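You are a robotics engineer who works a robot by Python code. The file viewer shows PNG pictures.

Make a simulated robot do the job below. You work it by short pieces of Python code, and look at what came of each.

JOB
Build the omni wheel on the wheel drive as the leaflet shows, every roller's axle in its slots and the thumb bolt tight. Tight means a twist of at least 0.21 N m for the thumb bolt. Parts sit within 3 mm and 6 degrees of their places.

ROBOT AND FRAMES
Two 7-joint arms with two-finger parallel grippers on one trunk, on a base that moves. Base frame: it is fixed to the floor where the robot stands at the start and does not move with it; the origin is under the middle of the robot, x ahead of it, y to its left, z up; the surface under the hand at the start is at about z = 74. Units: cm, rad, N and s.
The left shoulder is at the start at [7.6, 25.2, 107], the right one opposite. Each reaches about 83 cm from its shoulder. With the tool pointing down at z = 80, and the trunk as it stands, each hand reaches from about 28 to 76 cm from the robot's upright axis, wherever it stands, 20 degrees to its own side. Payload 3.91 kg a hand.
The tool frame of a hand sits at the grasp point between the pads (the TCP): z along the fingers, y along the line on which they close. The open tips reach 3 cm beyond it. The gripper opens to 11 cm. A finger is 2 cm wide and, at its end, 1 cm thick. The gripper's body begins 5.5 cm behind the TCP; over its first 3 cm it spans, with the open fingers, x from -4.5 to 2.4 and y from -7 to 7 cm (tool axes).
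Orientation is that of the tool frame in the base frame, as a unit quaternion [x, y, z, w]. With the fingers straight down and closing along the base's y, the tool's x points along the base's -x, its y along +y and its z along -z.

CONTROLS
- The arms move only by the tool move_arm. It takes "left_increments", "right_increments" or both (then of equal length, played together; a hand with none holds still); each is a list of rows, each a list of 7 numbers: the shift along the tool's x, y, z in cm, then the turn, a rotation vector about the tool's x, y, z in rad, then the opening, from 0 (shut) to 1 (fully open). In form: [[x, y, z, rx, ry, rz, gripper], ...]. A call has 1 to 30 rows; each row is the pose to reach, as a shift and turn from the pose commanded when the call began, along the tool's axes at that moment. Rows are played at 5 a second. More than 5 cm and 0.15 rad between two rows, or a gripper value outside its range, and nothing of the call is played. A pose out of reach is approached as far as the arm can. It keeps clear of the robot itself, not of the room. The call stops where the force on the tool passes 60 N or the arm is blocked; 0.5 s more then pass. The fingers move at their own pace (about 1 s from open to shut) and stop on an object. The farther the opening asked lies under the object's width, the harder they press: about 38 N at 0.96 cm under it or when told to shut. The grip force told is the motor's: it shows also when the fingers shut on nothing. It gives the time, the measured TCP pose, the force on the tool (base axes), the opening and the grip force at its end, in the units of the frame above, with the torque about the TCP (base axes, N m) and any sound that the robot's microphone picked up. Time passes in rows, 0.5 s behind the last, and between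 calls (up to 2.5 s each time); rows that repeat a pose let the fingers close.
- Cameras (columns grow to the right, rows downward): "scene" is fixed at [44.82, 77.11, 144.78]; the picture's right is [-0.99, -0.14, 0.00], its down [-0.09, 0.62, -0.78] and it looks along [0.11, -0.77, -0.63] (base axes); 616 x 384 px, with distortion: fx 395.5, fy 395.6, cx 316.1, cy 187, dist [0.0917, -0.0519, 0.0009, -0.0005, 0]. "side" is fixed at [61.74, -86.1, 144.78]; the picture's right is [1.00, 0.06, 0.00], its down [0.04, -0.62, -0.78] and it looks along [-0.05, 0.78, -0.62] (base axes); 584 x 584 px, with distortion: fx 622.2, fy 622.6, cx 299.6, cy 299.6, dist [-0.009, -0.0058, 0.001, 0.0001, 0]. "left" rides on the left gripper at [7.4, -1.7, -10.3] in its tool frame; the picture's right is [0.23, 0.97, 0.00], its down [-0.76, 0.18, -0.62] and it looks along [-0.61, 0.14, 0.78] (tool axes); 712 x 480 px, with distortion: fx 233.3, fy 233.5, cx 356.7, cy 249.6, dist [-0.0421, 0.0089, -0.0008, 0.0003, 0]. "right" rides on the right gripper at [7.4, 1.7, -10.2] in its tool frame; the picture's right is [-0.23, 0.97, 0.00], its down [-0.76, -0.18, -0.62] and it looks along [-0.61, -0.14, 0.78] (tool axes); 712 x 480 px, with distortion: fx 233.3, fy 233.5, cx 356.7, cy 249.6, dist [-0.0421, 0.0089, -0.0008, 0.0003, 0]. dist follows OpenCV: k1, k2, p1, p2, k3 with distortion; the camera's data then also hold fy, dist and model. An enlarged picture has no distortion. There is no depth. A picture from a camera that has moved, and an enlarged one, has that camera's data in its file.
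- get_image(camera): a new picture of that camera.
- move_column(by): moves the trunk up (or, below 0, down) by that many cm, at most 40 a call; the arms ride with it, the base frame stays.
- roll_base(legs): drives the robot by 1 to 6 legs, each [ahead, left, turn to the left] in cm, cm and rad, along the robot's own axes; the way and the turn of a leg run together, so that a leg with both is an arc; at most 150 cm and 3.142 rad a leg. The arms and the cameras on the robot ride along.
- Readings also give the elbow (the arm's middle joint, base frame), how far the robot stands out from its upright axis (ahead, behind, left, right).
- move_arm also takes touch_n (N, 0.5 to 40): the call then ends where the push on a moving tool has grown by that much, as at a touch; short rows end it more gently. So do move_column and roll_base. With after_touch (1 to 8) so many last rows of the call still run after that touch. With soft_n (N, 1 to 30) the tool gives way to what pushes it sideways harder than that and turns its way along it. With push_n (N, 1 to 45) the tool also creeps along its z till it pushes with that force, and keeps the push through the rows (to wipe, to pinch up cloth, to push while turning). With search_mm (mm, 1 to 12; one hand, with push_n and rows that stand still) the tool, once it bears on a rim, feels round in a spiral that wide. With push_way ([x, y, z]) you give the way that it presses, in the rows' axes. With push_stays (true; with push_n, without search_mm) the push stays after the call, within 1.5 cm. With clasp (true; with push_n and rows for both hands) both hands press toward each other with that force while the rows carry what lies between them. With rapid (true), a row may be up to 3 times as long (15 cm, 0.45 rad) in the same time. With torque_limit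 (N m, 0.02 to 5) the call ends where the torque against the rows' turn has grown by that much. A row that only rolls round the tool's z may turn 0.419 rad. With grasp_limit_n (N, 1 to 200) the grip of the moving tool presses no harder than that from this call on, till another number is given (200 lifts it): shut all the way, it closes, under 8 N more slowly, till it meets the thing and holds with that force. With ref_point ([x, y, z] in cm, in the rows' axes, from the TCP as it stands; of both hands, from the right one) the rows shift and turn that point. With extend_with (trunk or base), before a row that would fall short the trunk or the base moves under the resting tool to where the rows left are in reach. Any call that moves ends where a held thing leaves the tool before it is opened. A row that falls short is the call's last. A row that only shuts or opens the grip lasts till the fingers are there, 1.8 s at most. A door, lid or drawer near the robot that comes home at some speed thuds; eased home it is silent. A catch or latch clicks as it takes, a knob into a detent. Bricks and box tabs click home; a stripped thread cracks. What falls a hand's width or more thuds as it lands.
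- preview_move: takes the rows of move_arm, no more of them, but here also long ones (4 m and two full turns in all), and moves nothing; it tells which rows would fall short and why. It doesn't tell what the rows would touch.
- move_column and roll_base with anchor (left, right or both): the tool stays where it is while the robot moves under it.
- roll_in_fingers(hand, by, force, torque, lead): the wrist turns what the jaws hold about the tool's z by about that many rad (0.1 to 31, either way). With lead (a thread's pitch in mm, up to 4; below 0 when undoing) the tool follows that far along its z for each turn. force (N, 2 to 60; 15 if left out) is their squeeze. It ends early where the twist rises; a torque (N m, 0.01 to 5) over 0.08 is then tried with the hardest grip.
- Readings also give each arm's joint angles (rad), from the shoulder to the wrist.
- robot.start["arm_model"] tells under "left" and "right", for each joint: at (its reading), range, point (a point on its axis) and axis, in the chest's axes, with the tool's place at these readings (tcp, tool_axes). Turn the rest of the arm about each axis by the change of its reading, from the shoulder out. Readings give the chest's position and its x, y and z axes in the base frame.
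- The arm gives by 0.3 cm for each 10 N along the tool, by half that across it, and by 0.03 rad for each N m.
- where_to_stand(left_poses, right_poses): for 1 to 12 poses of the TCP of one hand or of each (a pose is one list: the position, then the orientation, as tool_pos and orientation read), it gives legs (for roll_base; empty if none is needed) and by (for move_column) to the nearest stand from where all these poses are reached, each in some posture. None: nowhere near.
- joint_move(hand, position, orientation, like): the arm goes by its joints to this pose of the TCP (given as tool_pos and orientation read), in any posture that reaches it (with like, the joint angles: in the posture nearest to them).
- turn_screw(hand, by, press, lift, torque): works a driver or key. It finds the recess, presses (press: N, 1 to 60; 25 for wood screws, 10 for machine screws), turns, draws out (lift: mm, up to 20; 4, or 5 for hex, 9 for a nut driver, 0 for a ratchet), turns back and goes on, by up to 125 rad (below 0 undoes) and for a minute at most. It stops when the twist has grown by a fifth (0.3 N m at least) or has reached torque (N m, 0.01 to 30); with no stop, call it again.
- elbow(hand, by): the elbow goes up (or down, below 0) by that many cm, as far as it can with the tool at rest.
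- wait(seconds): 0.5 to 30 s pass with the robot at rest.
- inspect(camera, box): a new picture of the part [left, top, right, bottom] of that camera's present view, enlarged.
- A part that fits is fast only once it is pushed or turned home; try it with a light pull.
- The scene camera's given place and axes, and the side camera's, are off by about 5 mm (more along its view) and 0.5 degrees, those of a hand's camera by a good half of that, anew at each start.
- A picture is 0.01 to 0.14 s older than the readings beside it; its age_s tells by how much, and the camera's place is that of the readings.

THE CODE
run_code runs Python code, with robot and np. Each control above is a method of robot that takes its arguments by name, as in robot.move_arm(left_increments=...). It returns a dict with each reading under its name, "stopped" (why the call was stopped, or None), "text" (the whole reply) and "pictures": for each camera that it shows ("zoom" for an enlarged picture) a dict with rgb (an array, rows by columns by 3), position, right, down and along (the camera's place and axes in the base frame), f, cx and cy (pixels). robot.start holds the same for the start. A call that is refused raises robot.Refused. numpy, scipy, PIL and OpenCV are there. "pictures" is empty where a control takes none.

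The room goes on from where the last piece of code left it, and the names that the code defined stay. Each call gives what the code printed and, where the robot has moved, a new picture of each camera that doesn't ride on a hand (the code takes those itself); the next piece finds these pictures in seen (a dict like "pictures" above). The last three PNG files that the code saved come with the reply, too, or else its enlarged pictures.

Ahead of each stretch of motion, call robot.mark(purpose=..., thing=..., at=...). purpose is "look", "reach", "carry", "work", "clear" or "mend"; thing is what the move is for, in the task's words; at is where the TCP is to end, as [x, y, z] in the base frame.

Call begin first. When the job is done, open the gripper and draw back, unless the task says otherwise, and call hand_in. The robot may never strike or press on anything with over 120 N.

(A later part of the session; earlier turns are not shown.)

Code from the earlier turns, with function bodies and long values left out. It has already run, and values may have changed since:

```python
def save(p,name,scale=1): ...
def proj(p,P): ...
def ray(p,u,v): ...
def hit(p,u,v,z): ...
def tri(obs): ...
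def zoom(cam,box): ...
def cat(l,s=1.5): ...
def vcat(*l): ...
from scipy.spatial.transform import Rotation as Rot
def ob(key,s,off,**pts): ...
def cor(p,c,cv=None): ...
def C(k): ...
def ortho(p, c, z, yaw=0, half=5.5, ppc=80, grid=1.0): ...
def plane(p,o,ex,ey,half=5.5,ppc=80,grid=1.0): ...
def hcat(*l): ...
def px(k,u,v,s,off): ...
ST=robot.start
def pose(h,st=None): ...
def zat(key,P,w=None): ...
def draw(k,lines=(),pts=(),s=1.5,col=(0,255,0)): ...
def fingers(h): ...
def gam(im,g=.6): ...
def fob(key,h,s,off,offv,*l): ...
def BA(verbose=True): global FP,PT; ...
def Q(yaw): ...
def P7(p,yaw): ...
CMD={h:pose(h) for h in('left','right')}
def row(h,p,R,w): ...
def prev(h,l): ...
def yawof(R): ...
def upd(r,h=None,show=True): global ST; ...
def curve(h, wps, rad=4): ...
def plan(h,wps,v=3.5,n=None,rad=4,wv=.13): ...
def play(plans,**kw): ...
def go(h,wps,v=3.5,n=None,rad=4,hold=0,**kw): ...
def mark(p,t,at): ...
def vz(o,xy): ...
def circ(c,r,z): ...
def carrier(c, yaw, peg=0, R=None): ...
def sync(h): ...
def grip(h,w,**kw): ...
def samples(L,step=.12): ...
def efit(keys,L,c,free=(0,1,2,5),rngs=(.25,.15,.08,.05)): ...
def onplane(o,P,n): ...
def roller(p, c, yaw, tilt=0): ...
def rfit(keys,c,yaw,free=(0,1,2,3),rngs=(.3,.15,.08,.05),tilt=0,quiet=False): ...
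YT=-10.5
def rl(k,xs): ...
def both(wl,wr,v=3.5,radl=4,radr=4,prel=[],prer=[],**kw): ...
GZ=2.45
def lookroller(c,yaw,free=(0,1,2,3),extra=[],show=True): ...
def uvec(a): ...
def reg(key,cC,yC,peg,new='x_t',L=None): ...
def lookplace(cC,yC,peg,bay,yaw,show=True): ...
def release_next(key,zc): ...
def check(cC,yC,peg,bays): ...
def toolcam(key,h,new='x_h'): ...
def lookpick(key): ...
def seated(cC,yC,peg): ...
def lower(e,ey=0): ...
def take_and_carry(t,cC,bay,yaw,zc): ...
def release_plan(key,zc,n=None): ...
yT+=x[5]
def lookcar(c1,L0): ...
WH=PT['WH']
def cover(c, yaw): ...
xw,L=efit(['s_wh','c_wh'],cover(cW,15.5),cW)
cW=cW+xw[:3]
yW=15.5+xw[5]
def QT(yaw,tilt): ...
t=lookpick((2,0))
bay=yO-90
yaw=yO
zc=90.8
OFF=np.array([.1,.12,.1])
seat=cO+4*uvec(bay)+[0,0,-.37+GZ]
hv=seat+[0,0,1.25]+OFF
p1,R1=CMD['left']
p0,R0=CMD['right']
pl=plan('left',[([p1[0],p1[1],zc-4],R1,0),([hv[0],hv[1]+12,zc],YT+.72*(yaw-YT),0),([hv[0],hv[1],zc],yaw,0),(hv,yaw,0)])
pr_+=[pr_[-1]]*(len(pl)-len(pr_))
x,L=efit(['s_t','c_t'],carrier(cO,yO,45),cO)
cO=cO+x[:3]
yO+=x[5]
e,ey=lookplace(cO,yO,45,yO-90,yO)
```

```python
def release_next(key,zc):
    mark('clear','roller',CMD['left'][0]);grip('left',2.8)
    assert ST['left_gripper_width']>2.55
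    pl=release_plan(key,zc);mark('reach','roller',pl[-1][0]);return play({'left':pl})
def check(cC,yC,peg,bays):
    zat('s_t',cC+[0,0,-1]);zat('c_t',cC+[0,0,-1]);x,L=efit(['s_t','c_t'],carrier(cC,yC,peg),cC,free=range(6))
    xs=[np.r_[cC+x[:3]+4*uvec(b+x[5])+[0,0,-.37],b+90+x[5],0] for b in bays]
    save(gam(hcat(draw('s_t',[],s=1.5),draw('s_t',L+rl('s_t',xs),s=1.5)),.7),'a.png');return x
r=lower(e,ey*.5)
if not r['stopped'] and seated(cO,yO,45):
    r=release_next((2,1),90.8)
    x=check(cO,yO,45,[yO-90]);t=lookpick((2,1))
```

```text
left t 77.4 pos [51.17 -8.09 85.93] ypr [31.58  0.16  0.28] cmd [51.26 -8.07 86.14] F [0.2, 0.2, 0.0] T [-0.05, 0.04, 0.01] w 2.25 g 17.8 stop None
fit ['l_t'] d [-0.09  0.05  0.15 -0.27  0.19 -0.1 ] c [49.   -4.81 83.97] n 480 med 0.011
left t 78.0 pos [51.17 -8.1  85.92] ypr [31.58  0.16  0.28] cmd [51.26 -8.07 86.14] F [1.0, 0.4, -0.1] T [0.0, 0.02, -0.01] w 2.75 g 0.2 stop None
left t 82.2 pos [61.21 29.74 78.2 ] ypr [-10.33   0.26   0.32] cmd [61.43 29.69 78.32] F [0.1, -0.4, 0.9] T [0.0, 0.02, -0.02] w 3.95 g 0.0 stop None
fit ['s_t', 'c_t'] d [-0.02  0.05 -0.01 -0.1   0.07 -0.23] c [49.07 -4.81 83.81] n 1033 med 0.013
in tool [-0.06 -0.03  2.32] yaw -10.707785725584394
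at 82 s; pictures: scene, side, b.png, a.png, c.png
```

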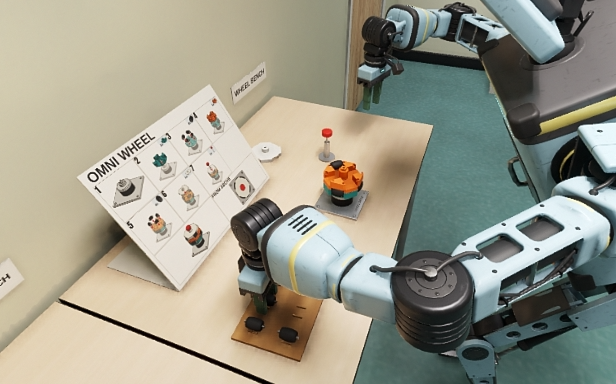

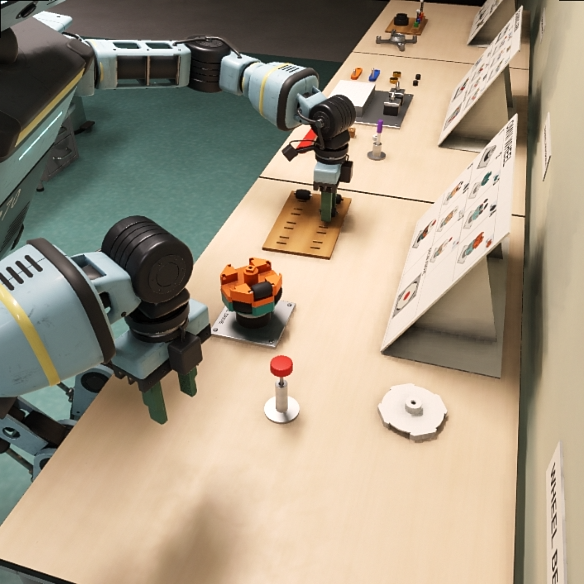

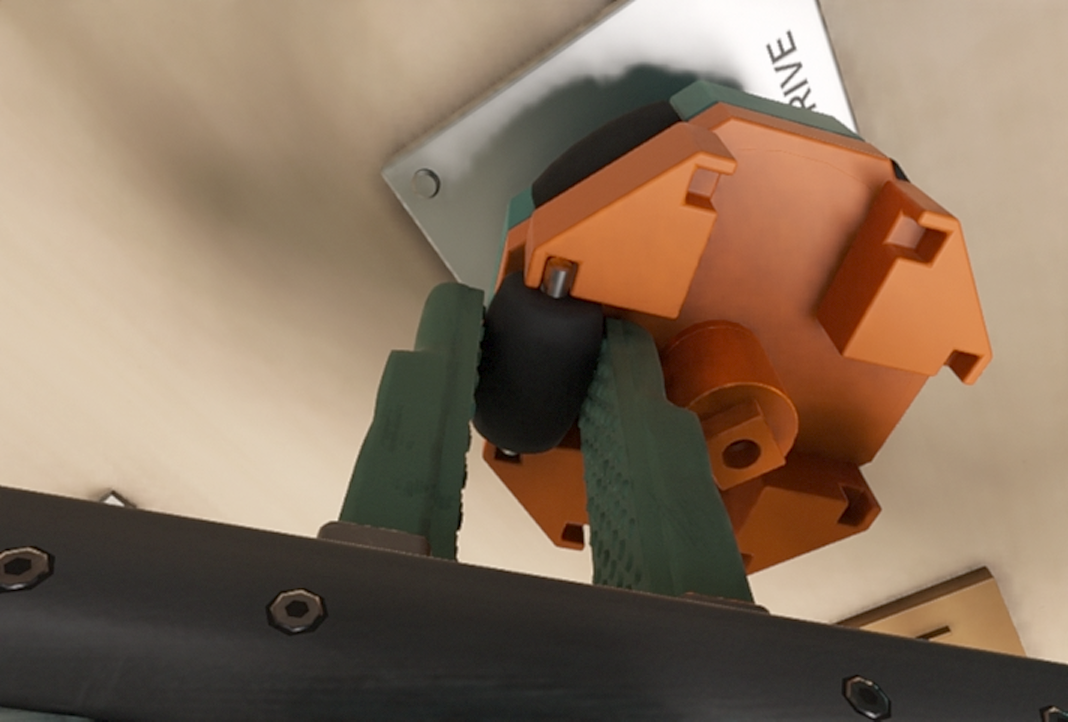

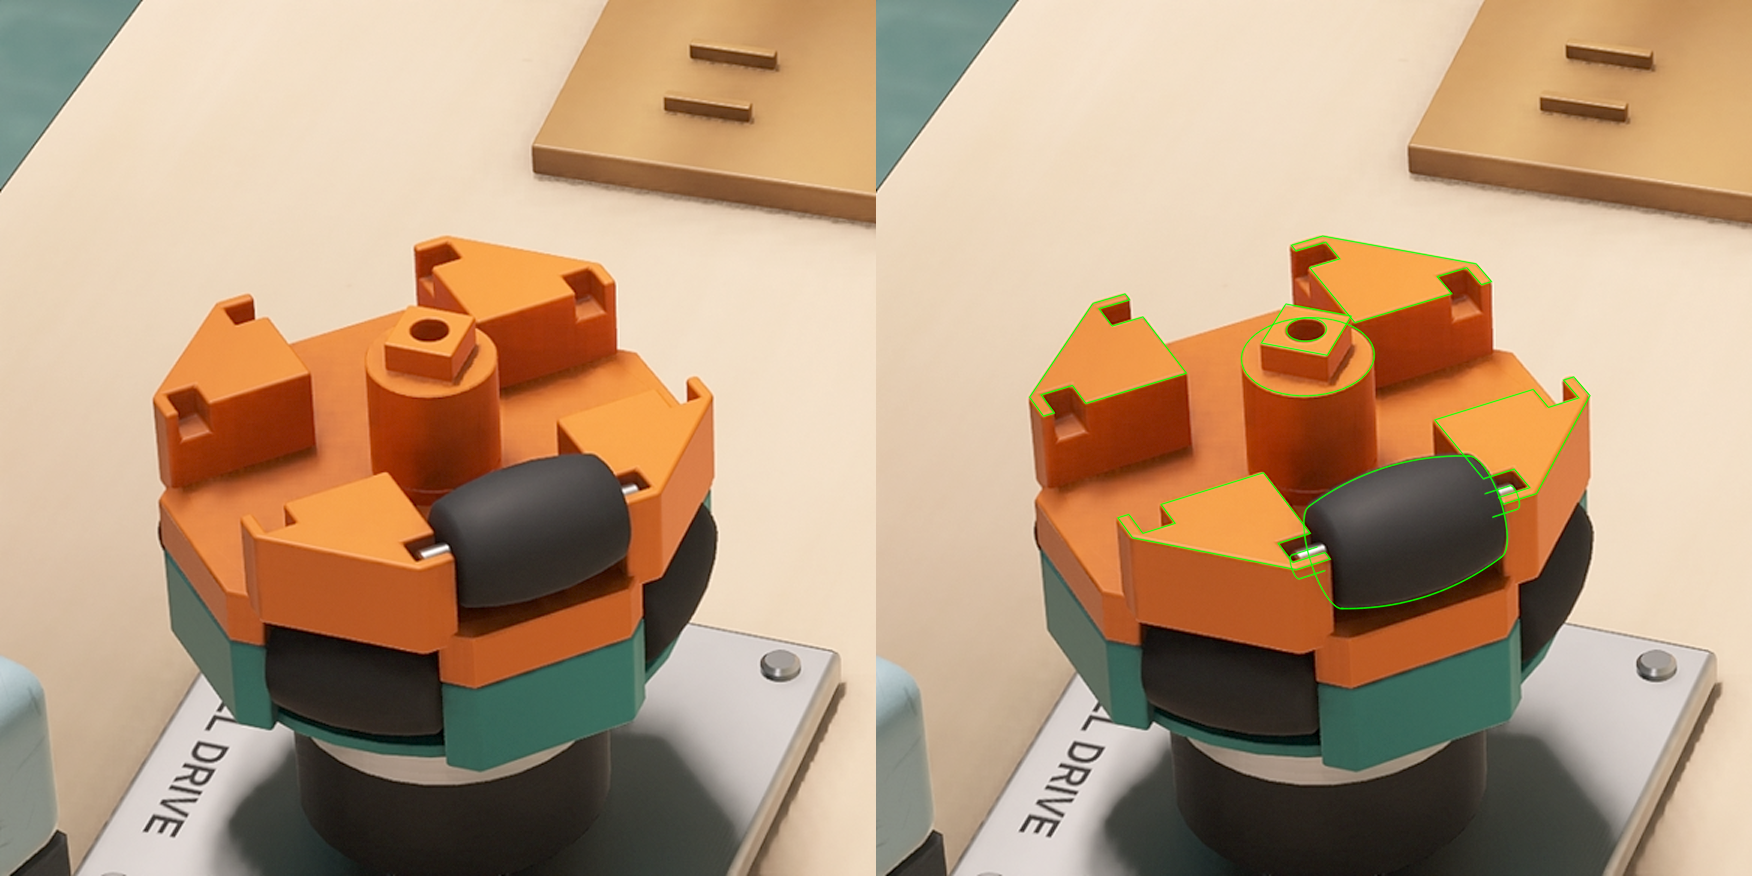

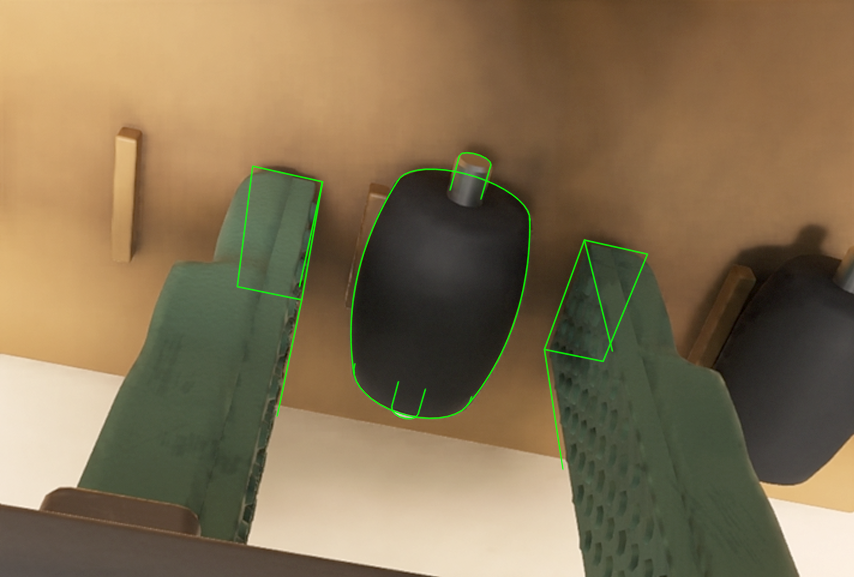

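```python
cO=cO+x[:3];yO+=x[5];OFF=np.array([.08,.15,.12])
def take_and_carry(t,cC,bay,yaw,zc):
    p0,R0=CMD['left'];d=np.array([t[0],t[1],0])
    assert np.linalg.norm(d)<.5
    seat=cC+4*uvec(bay)+[0,0,-.37+GZ];hv=seat+[0,0,1.25]+OFF
    tx=prev('left',[(p0+[0,0,7],R0),([hv[0],hv[1]+9,zc],YT+.75*(yaw-YT)),([hv[0],hv[1],zc],yaw),(seat,yaw)]);assert tx.startswith('every'),tx
    if np.linalg.norm(d)>.15: p1=p0+R0.apply(d);play({'left':[(p1,R0,3.4),(p1,R0,0)]},grasp_limit_n=20)
    else: p1=p0;grip('left',0,grasp_limit_n=20)
    assert 2.0<ST['left_gripper_width']<2.65
    mark('carry','roller',seat)
    return go('left',[([p1[0],p1[1],85.5],R0,0),([hv[0]+.2*(p1[0]-hv[0]),hv[1]+10,zc],YT+.75*(yaw-YT),0),([hv[0],hv[1],zc],yaw,0),(hv,yaw,0)],rad=4)
r=take_and_carry(t,cO,yO+90,yO,90.8)
e,ey=lookplace(cO,yO,45,yO+90,yO)
```

```text
left t 83.5 pos [61.41 29.61 78.3 ] ypr [-10.44   0.26   0.32] cmd [61.43 29.69 78.32] F [-0.2, -0.4, -0.4] T [0.0, 0.01, 0.0] w 2.28 g 18.5 stop None
left t 86.9 pos [47.   -1.28 87.06] ypr [31.58  0.03 -0.11] cmd [47.05 -1.25 87.26] F [0.2, -0.6, -0.4] T [-0.01, 0.01, -0.04] w 2.27 g 18.2 stop None
fit ['l_t'] d [-0.03 -0.01  0.15  0.    0.    0.07] c [49.04 -4.81 83.96] n 434 med 0.014
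rfit ['x_t', 's_t', 'c_t'] [46.93 -1.36 84.67 31.26  0.18] n 189 med 0.016
hand only [-0.02  0.09  0.78] 0.34  all [-0.04  0.05  0.86] yaw -0.42 tilt 0.18
at 87 s; pictures: scene, side, a.png, b.png
```

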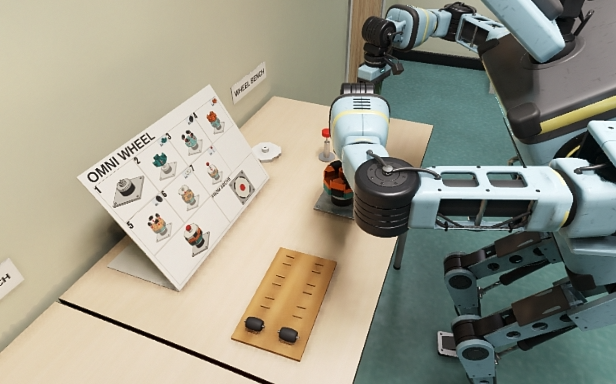

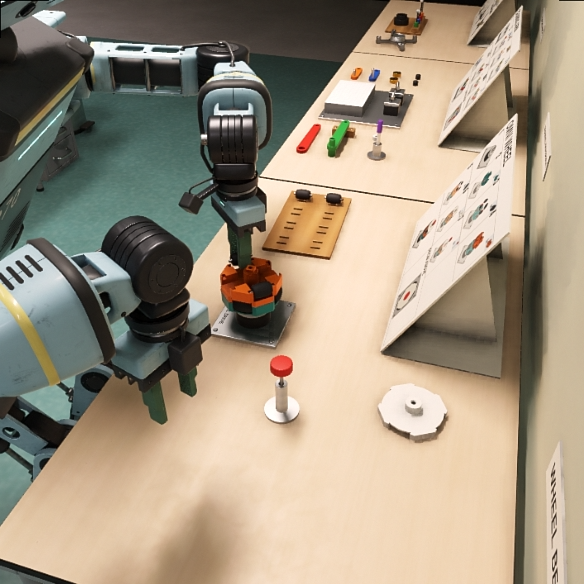

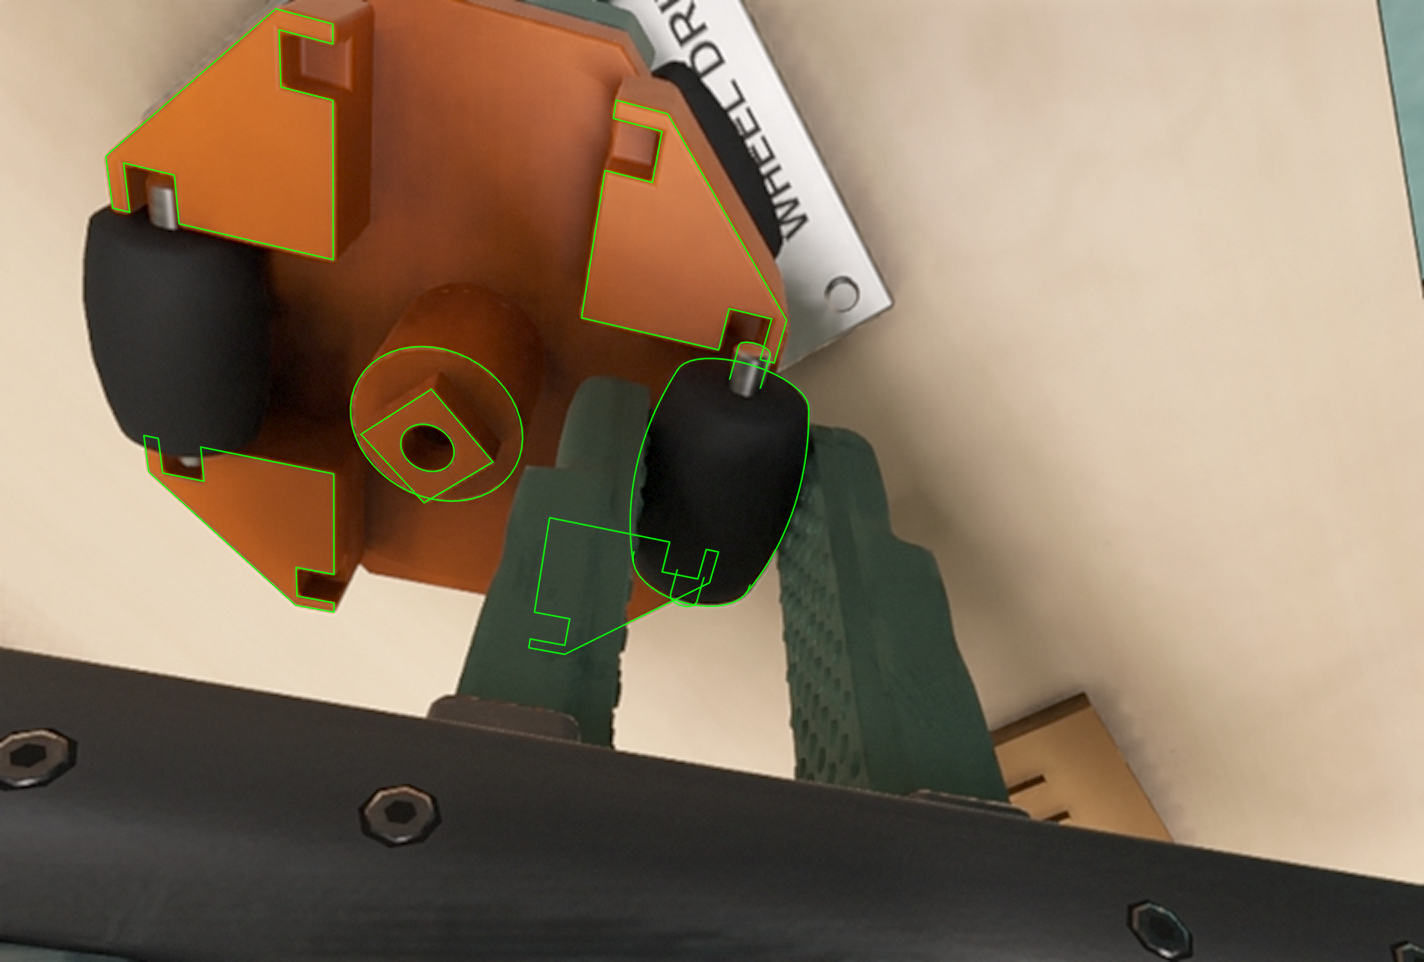

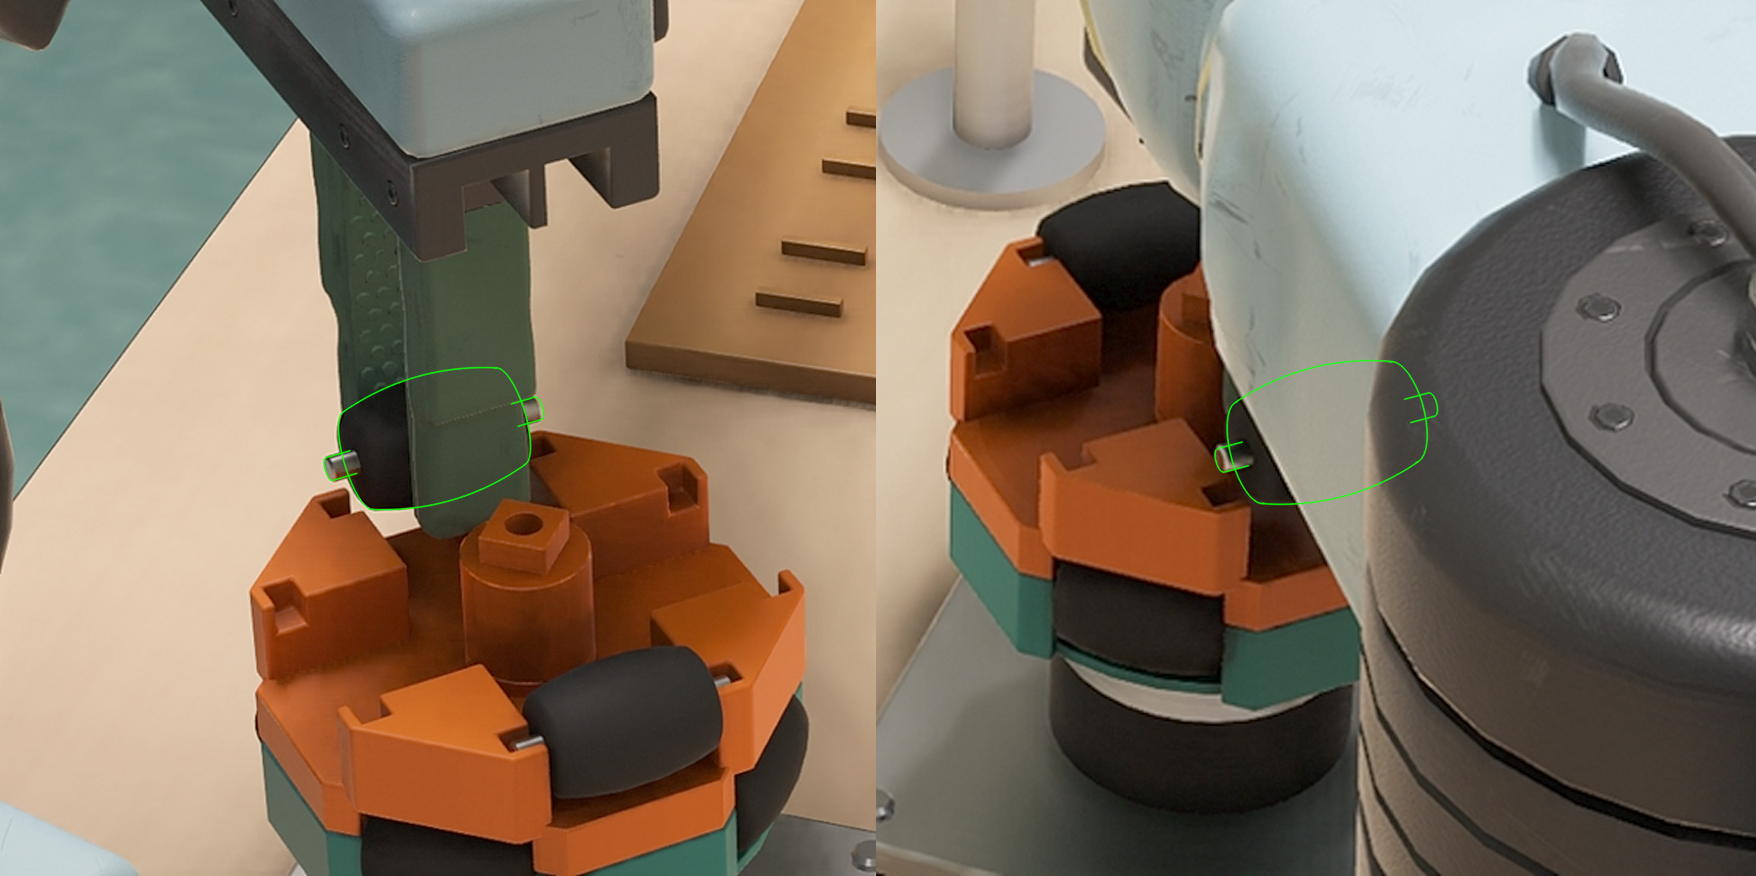

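```python
r=lower(e,0)
if not r['stopped'] and seated(cO,yO,45):
    r=release_next((3,1),90.8)
    x=check(cO,yO,45,[yO-90,yO+90]);t=lookpick((3,1))
```

```text
left t 88.1 pos [47.05 -1.43 85.87] ypr [31.43  0.    0.  ] cmd [47.1  -1.3  86.07] F [0.5, 1.3, -0.5] T [-0.01, 0.01, -0.03] w 2.27 g 18.3 stop None
fit ['l_t'] d [-0.06  0.08  0.17 -0.07  0.27  0.06] c [49.01 -4.73 83.98] n 460 med 0.015
left t 88.7 pos [47.07 -1.42 85.86] ypr [31.69 -0.09  0.33] cmd [47.1  -1.3  86.07] F [0.2, 0.1, 0.0] T [0.0, 0.0, 0.0] w 2.76 g 0.1 stop None
left t 92.9 pos [62.41 35.49 78.29] ypr [-10.21   0.     0.  ] cmd [62.49 35.4  78.31] F [0.0, -0.1, -0.3] T [0.02, -0.02, 0.01] w 3.95 g 0.0 stop None
fit ['s_t', 'c_t'] d [-0.   -0.    0.   -0.09  0.1   0.03] c [49.07 -4.81 83.81] n 1023 med 0.013
in tool [-0.08 -0.07  2.44] yaw -10.497668863351157
at 93 s; pictures: scene, side, b.png, a.png, c.png
```

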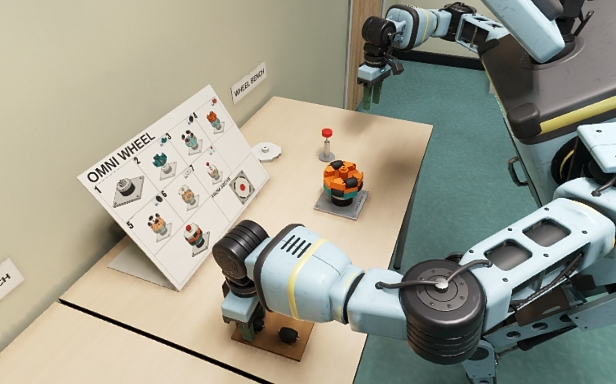

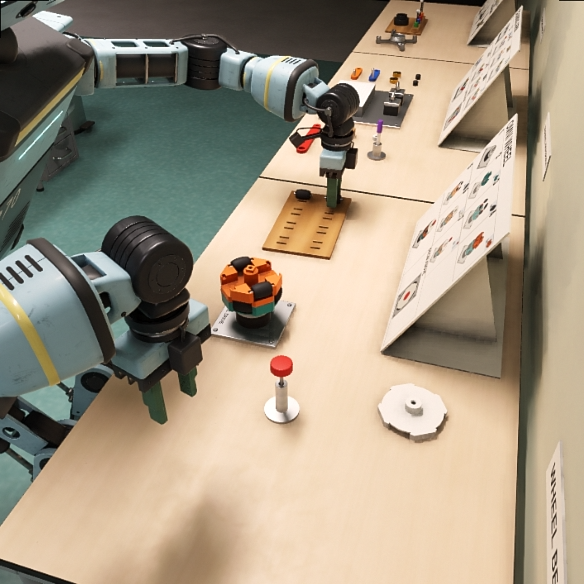

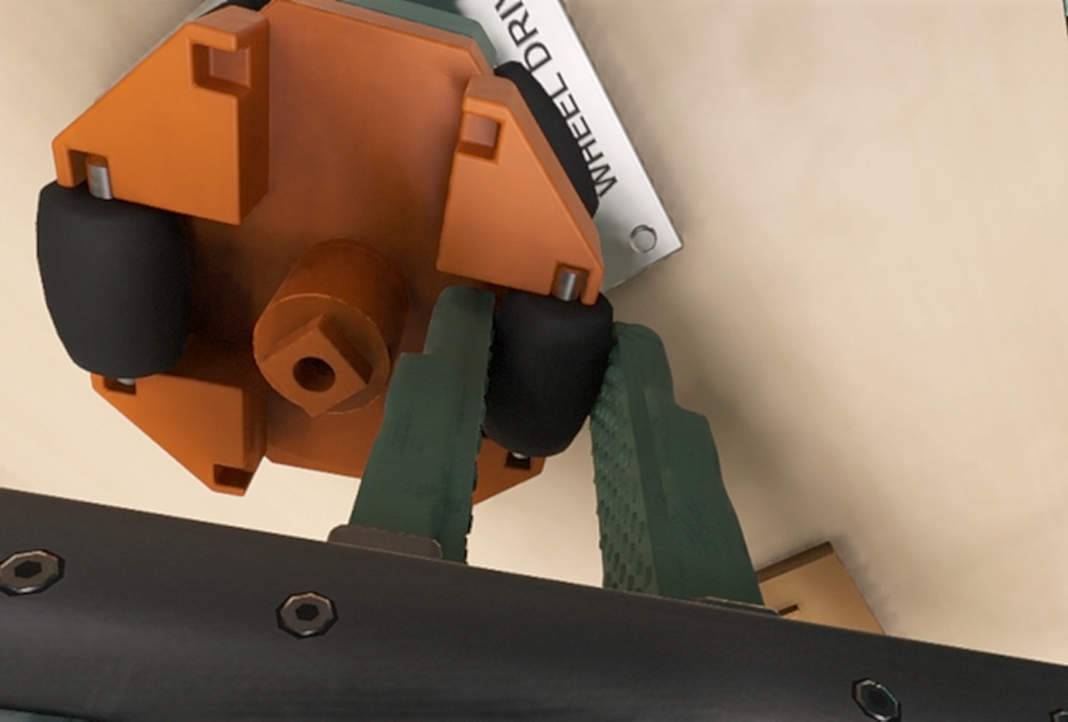

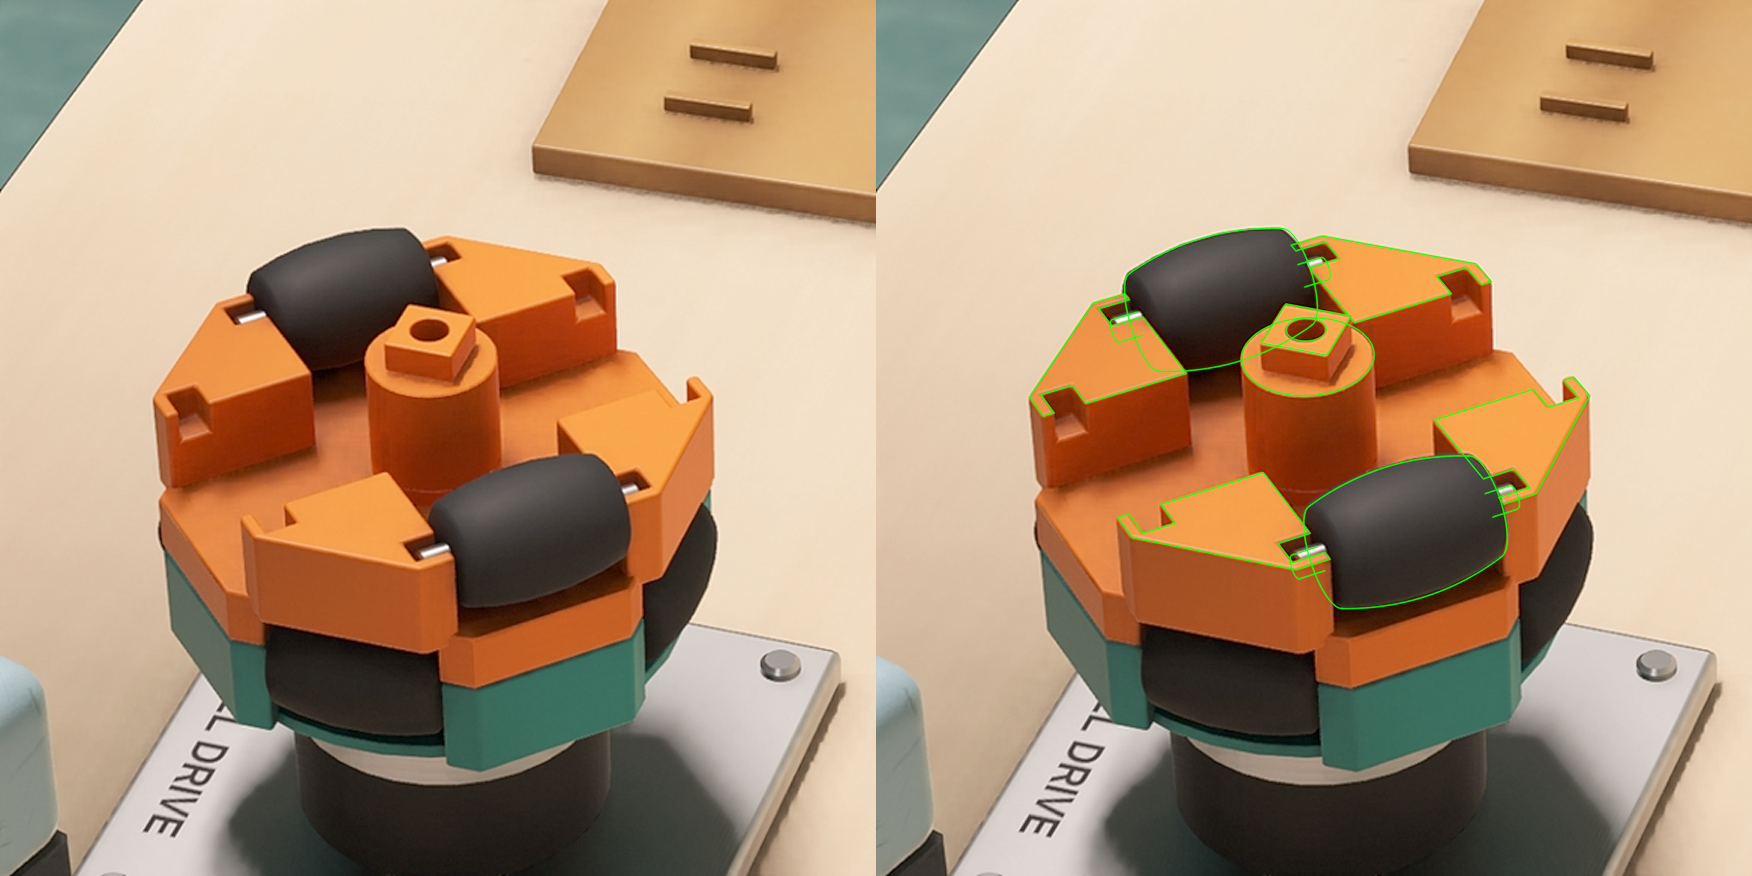

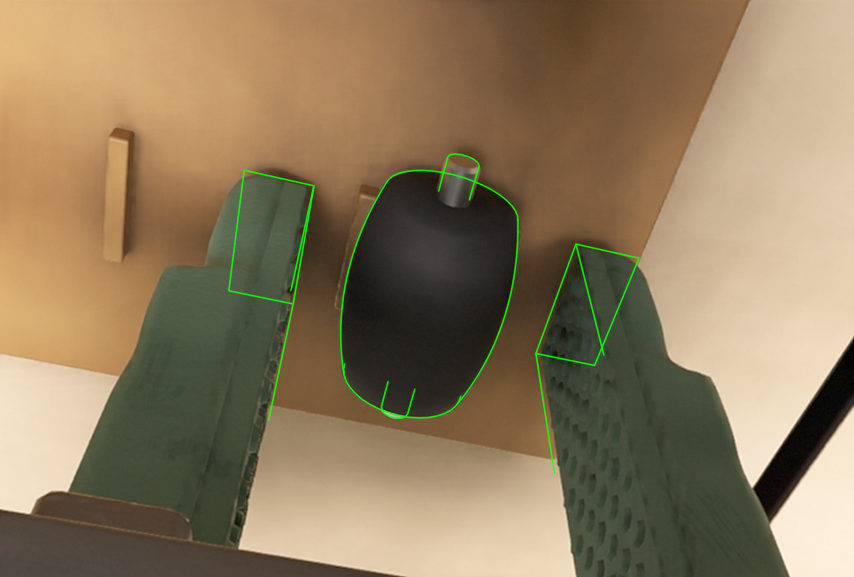

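```python
cO=cO+x[:3];yO+=x[5];OFF=np.array([.06,.17,.12])
r=take_and_carry(t,cO,yO+180,yO-90,91)
e,ey=lookplace(cO,yO,45,yO+180,yO-90)
```

```text
left t 94.0 pos [62.4  35.49 78.29] ypr [-10.21   0.01   0.11] cmd [62.49 35.4  78.31] F [0.0, 0.0, 0.0] T [0.02, 0.03, 0.01] w 2.26 g 17.8 stop None
left t 98.0 pos [45.68 -6.78 87.03] ypr [-58.25   0.1   -0.06] cmd [45.73 -6.74 87.26] F [-1.0, 0.8, 0.1] T [0.03, -0.02, 0.01] w 2.26 g 17.9 stop None
fit ['l_t'] d [ 0.08  0.17  0.18  0.    0.   -0.11] c [49.15 -4.64 83.99] n 456 med 0.017
rfit ['x_t', 's_t', 'c_t'] [ 45.67  -6.94  84.54 -57.83  -1.01] n 169 med 0.013
hand only [ 0.04 -0.07  0.64] 0.83  all [ 0.   -0.03  0.73] yaw 0.46 tilt -1.01
at 98 s; pictures: scene, side, a.png, b.png
```

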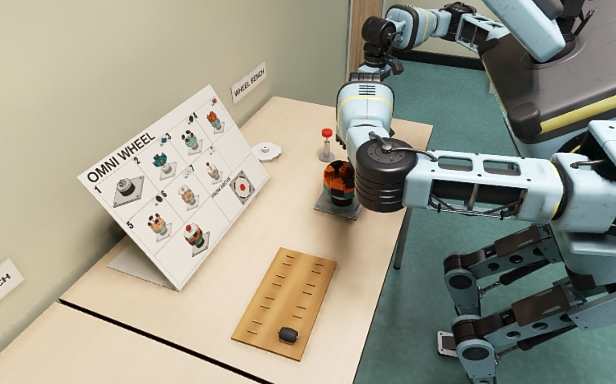

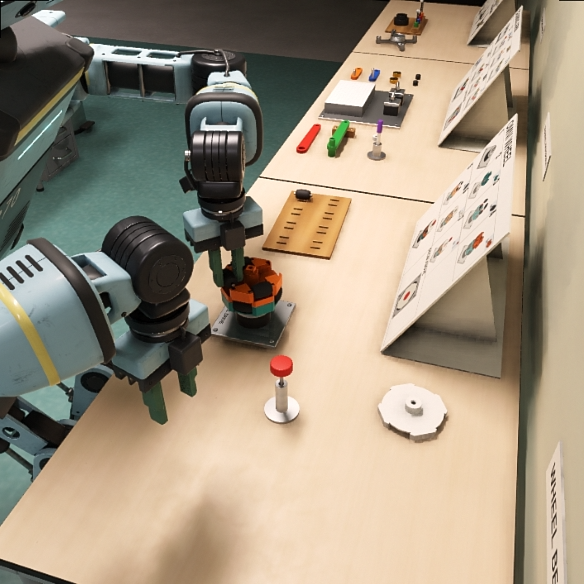

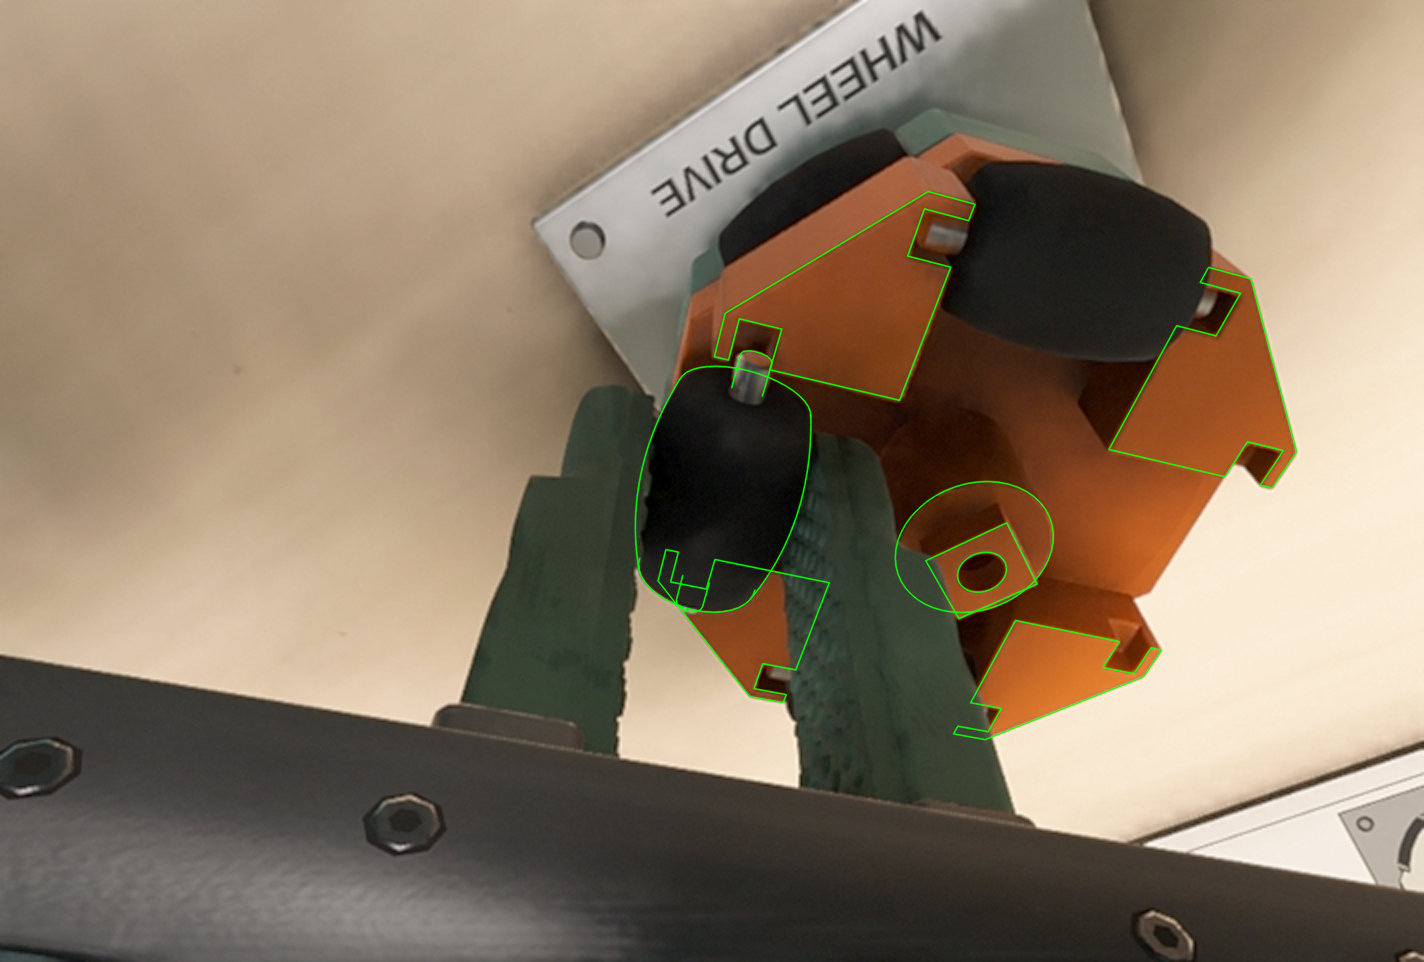

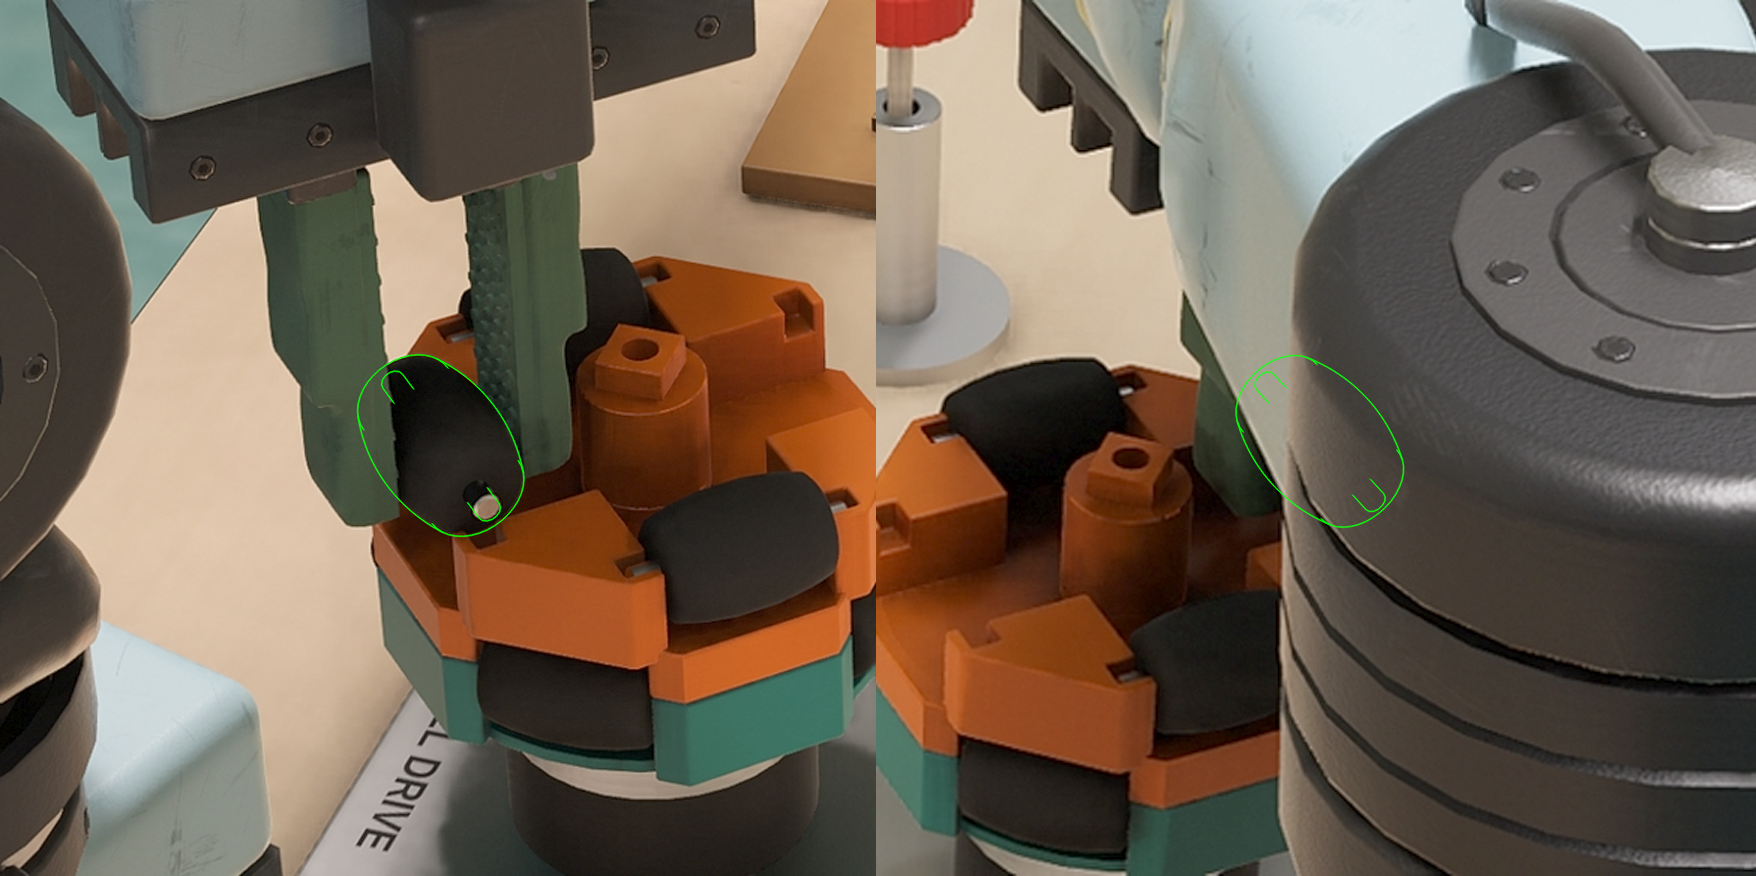

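```python
r=lower(e,ey*.5)
if not r['stopped'] and seated(cO,yO,45):
    r=release_next((3,0),91)
    x=check(cO,yO,45,[yO-90,yO+90,yO+180]);t=lookpick((3,0))
```

```text
left t 99.3 pos [45.67 -6.68 85.98] ypr [-58.25   0.1   -0.06] cmd [45.73 -6.71 86.2 ] F [0.3, 0.9, -0.9] T [0.02, 0.0, -0.01] w 2.26 g 17.7 stop None
fit ['l_t'] d [ 0.1   0.12  0.07  0.19  0.14 -0.25] c [49.17 -4.68 83.88] n 468 med 0.013
left t 99.9 pos [45.67 -6.67 85.99] ypr [-58.25   0.1   -0.06] cmd [45.73 -6.71 86.2 ] F [0.6, -0.1, -0.4] T [0.02, 0.0, 0.02] w 2.78 g 0.0 stop None
left t 104.5 pos [55.52 36.68 78.16] ypr [-10.21   0.02   0.23] cmd [55.59 36.68 78.31] F [-0.6, 0.0, 0.1] T [-0.04, 0.02, 0.03] w 3.98 g 0.1 stop None
fit ['s_t', 'c_t'] d [-0.01  0.01  0.   -0.1   0.12 -0.26] c [49.06 -4.8  83.81] n 1000 med 0.014
in tool [-0.05 -0.08  2.42] yaw -10.77515652308431
at 105 s; pictures: scene, side, b.png, a.png, c.png
```

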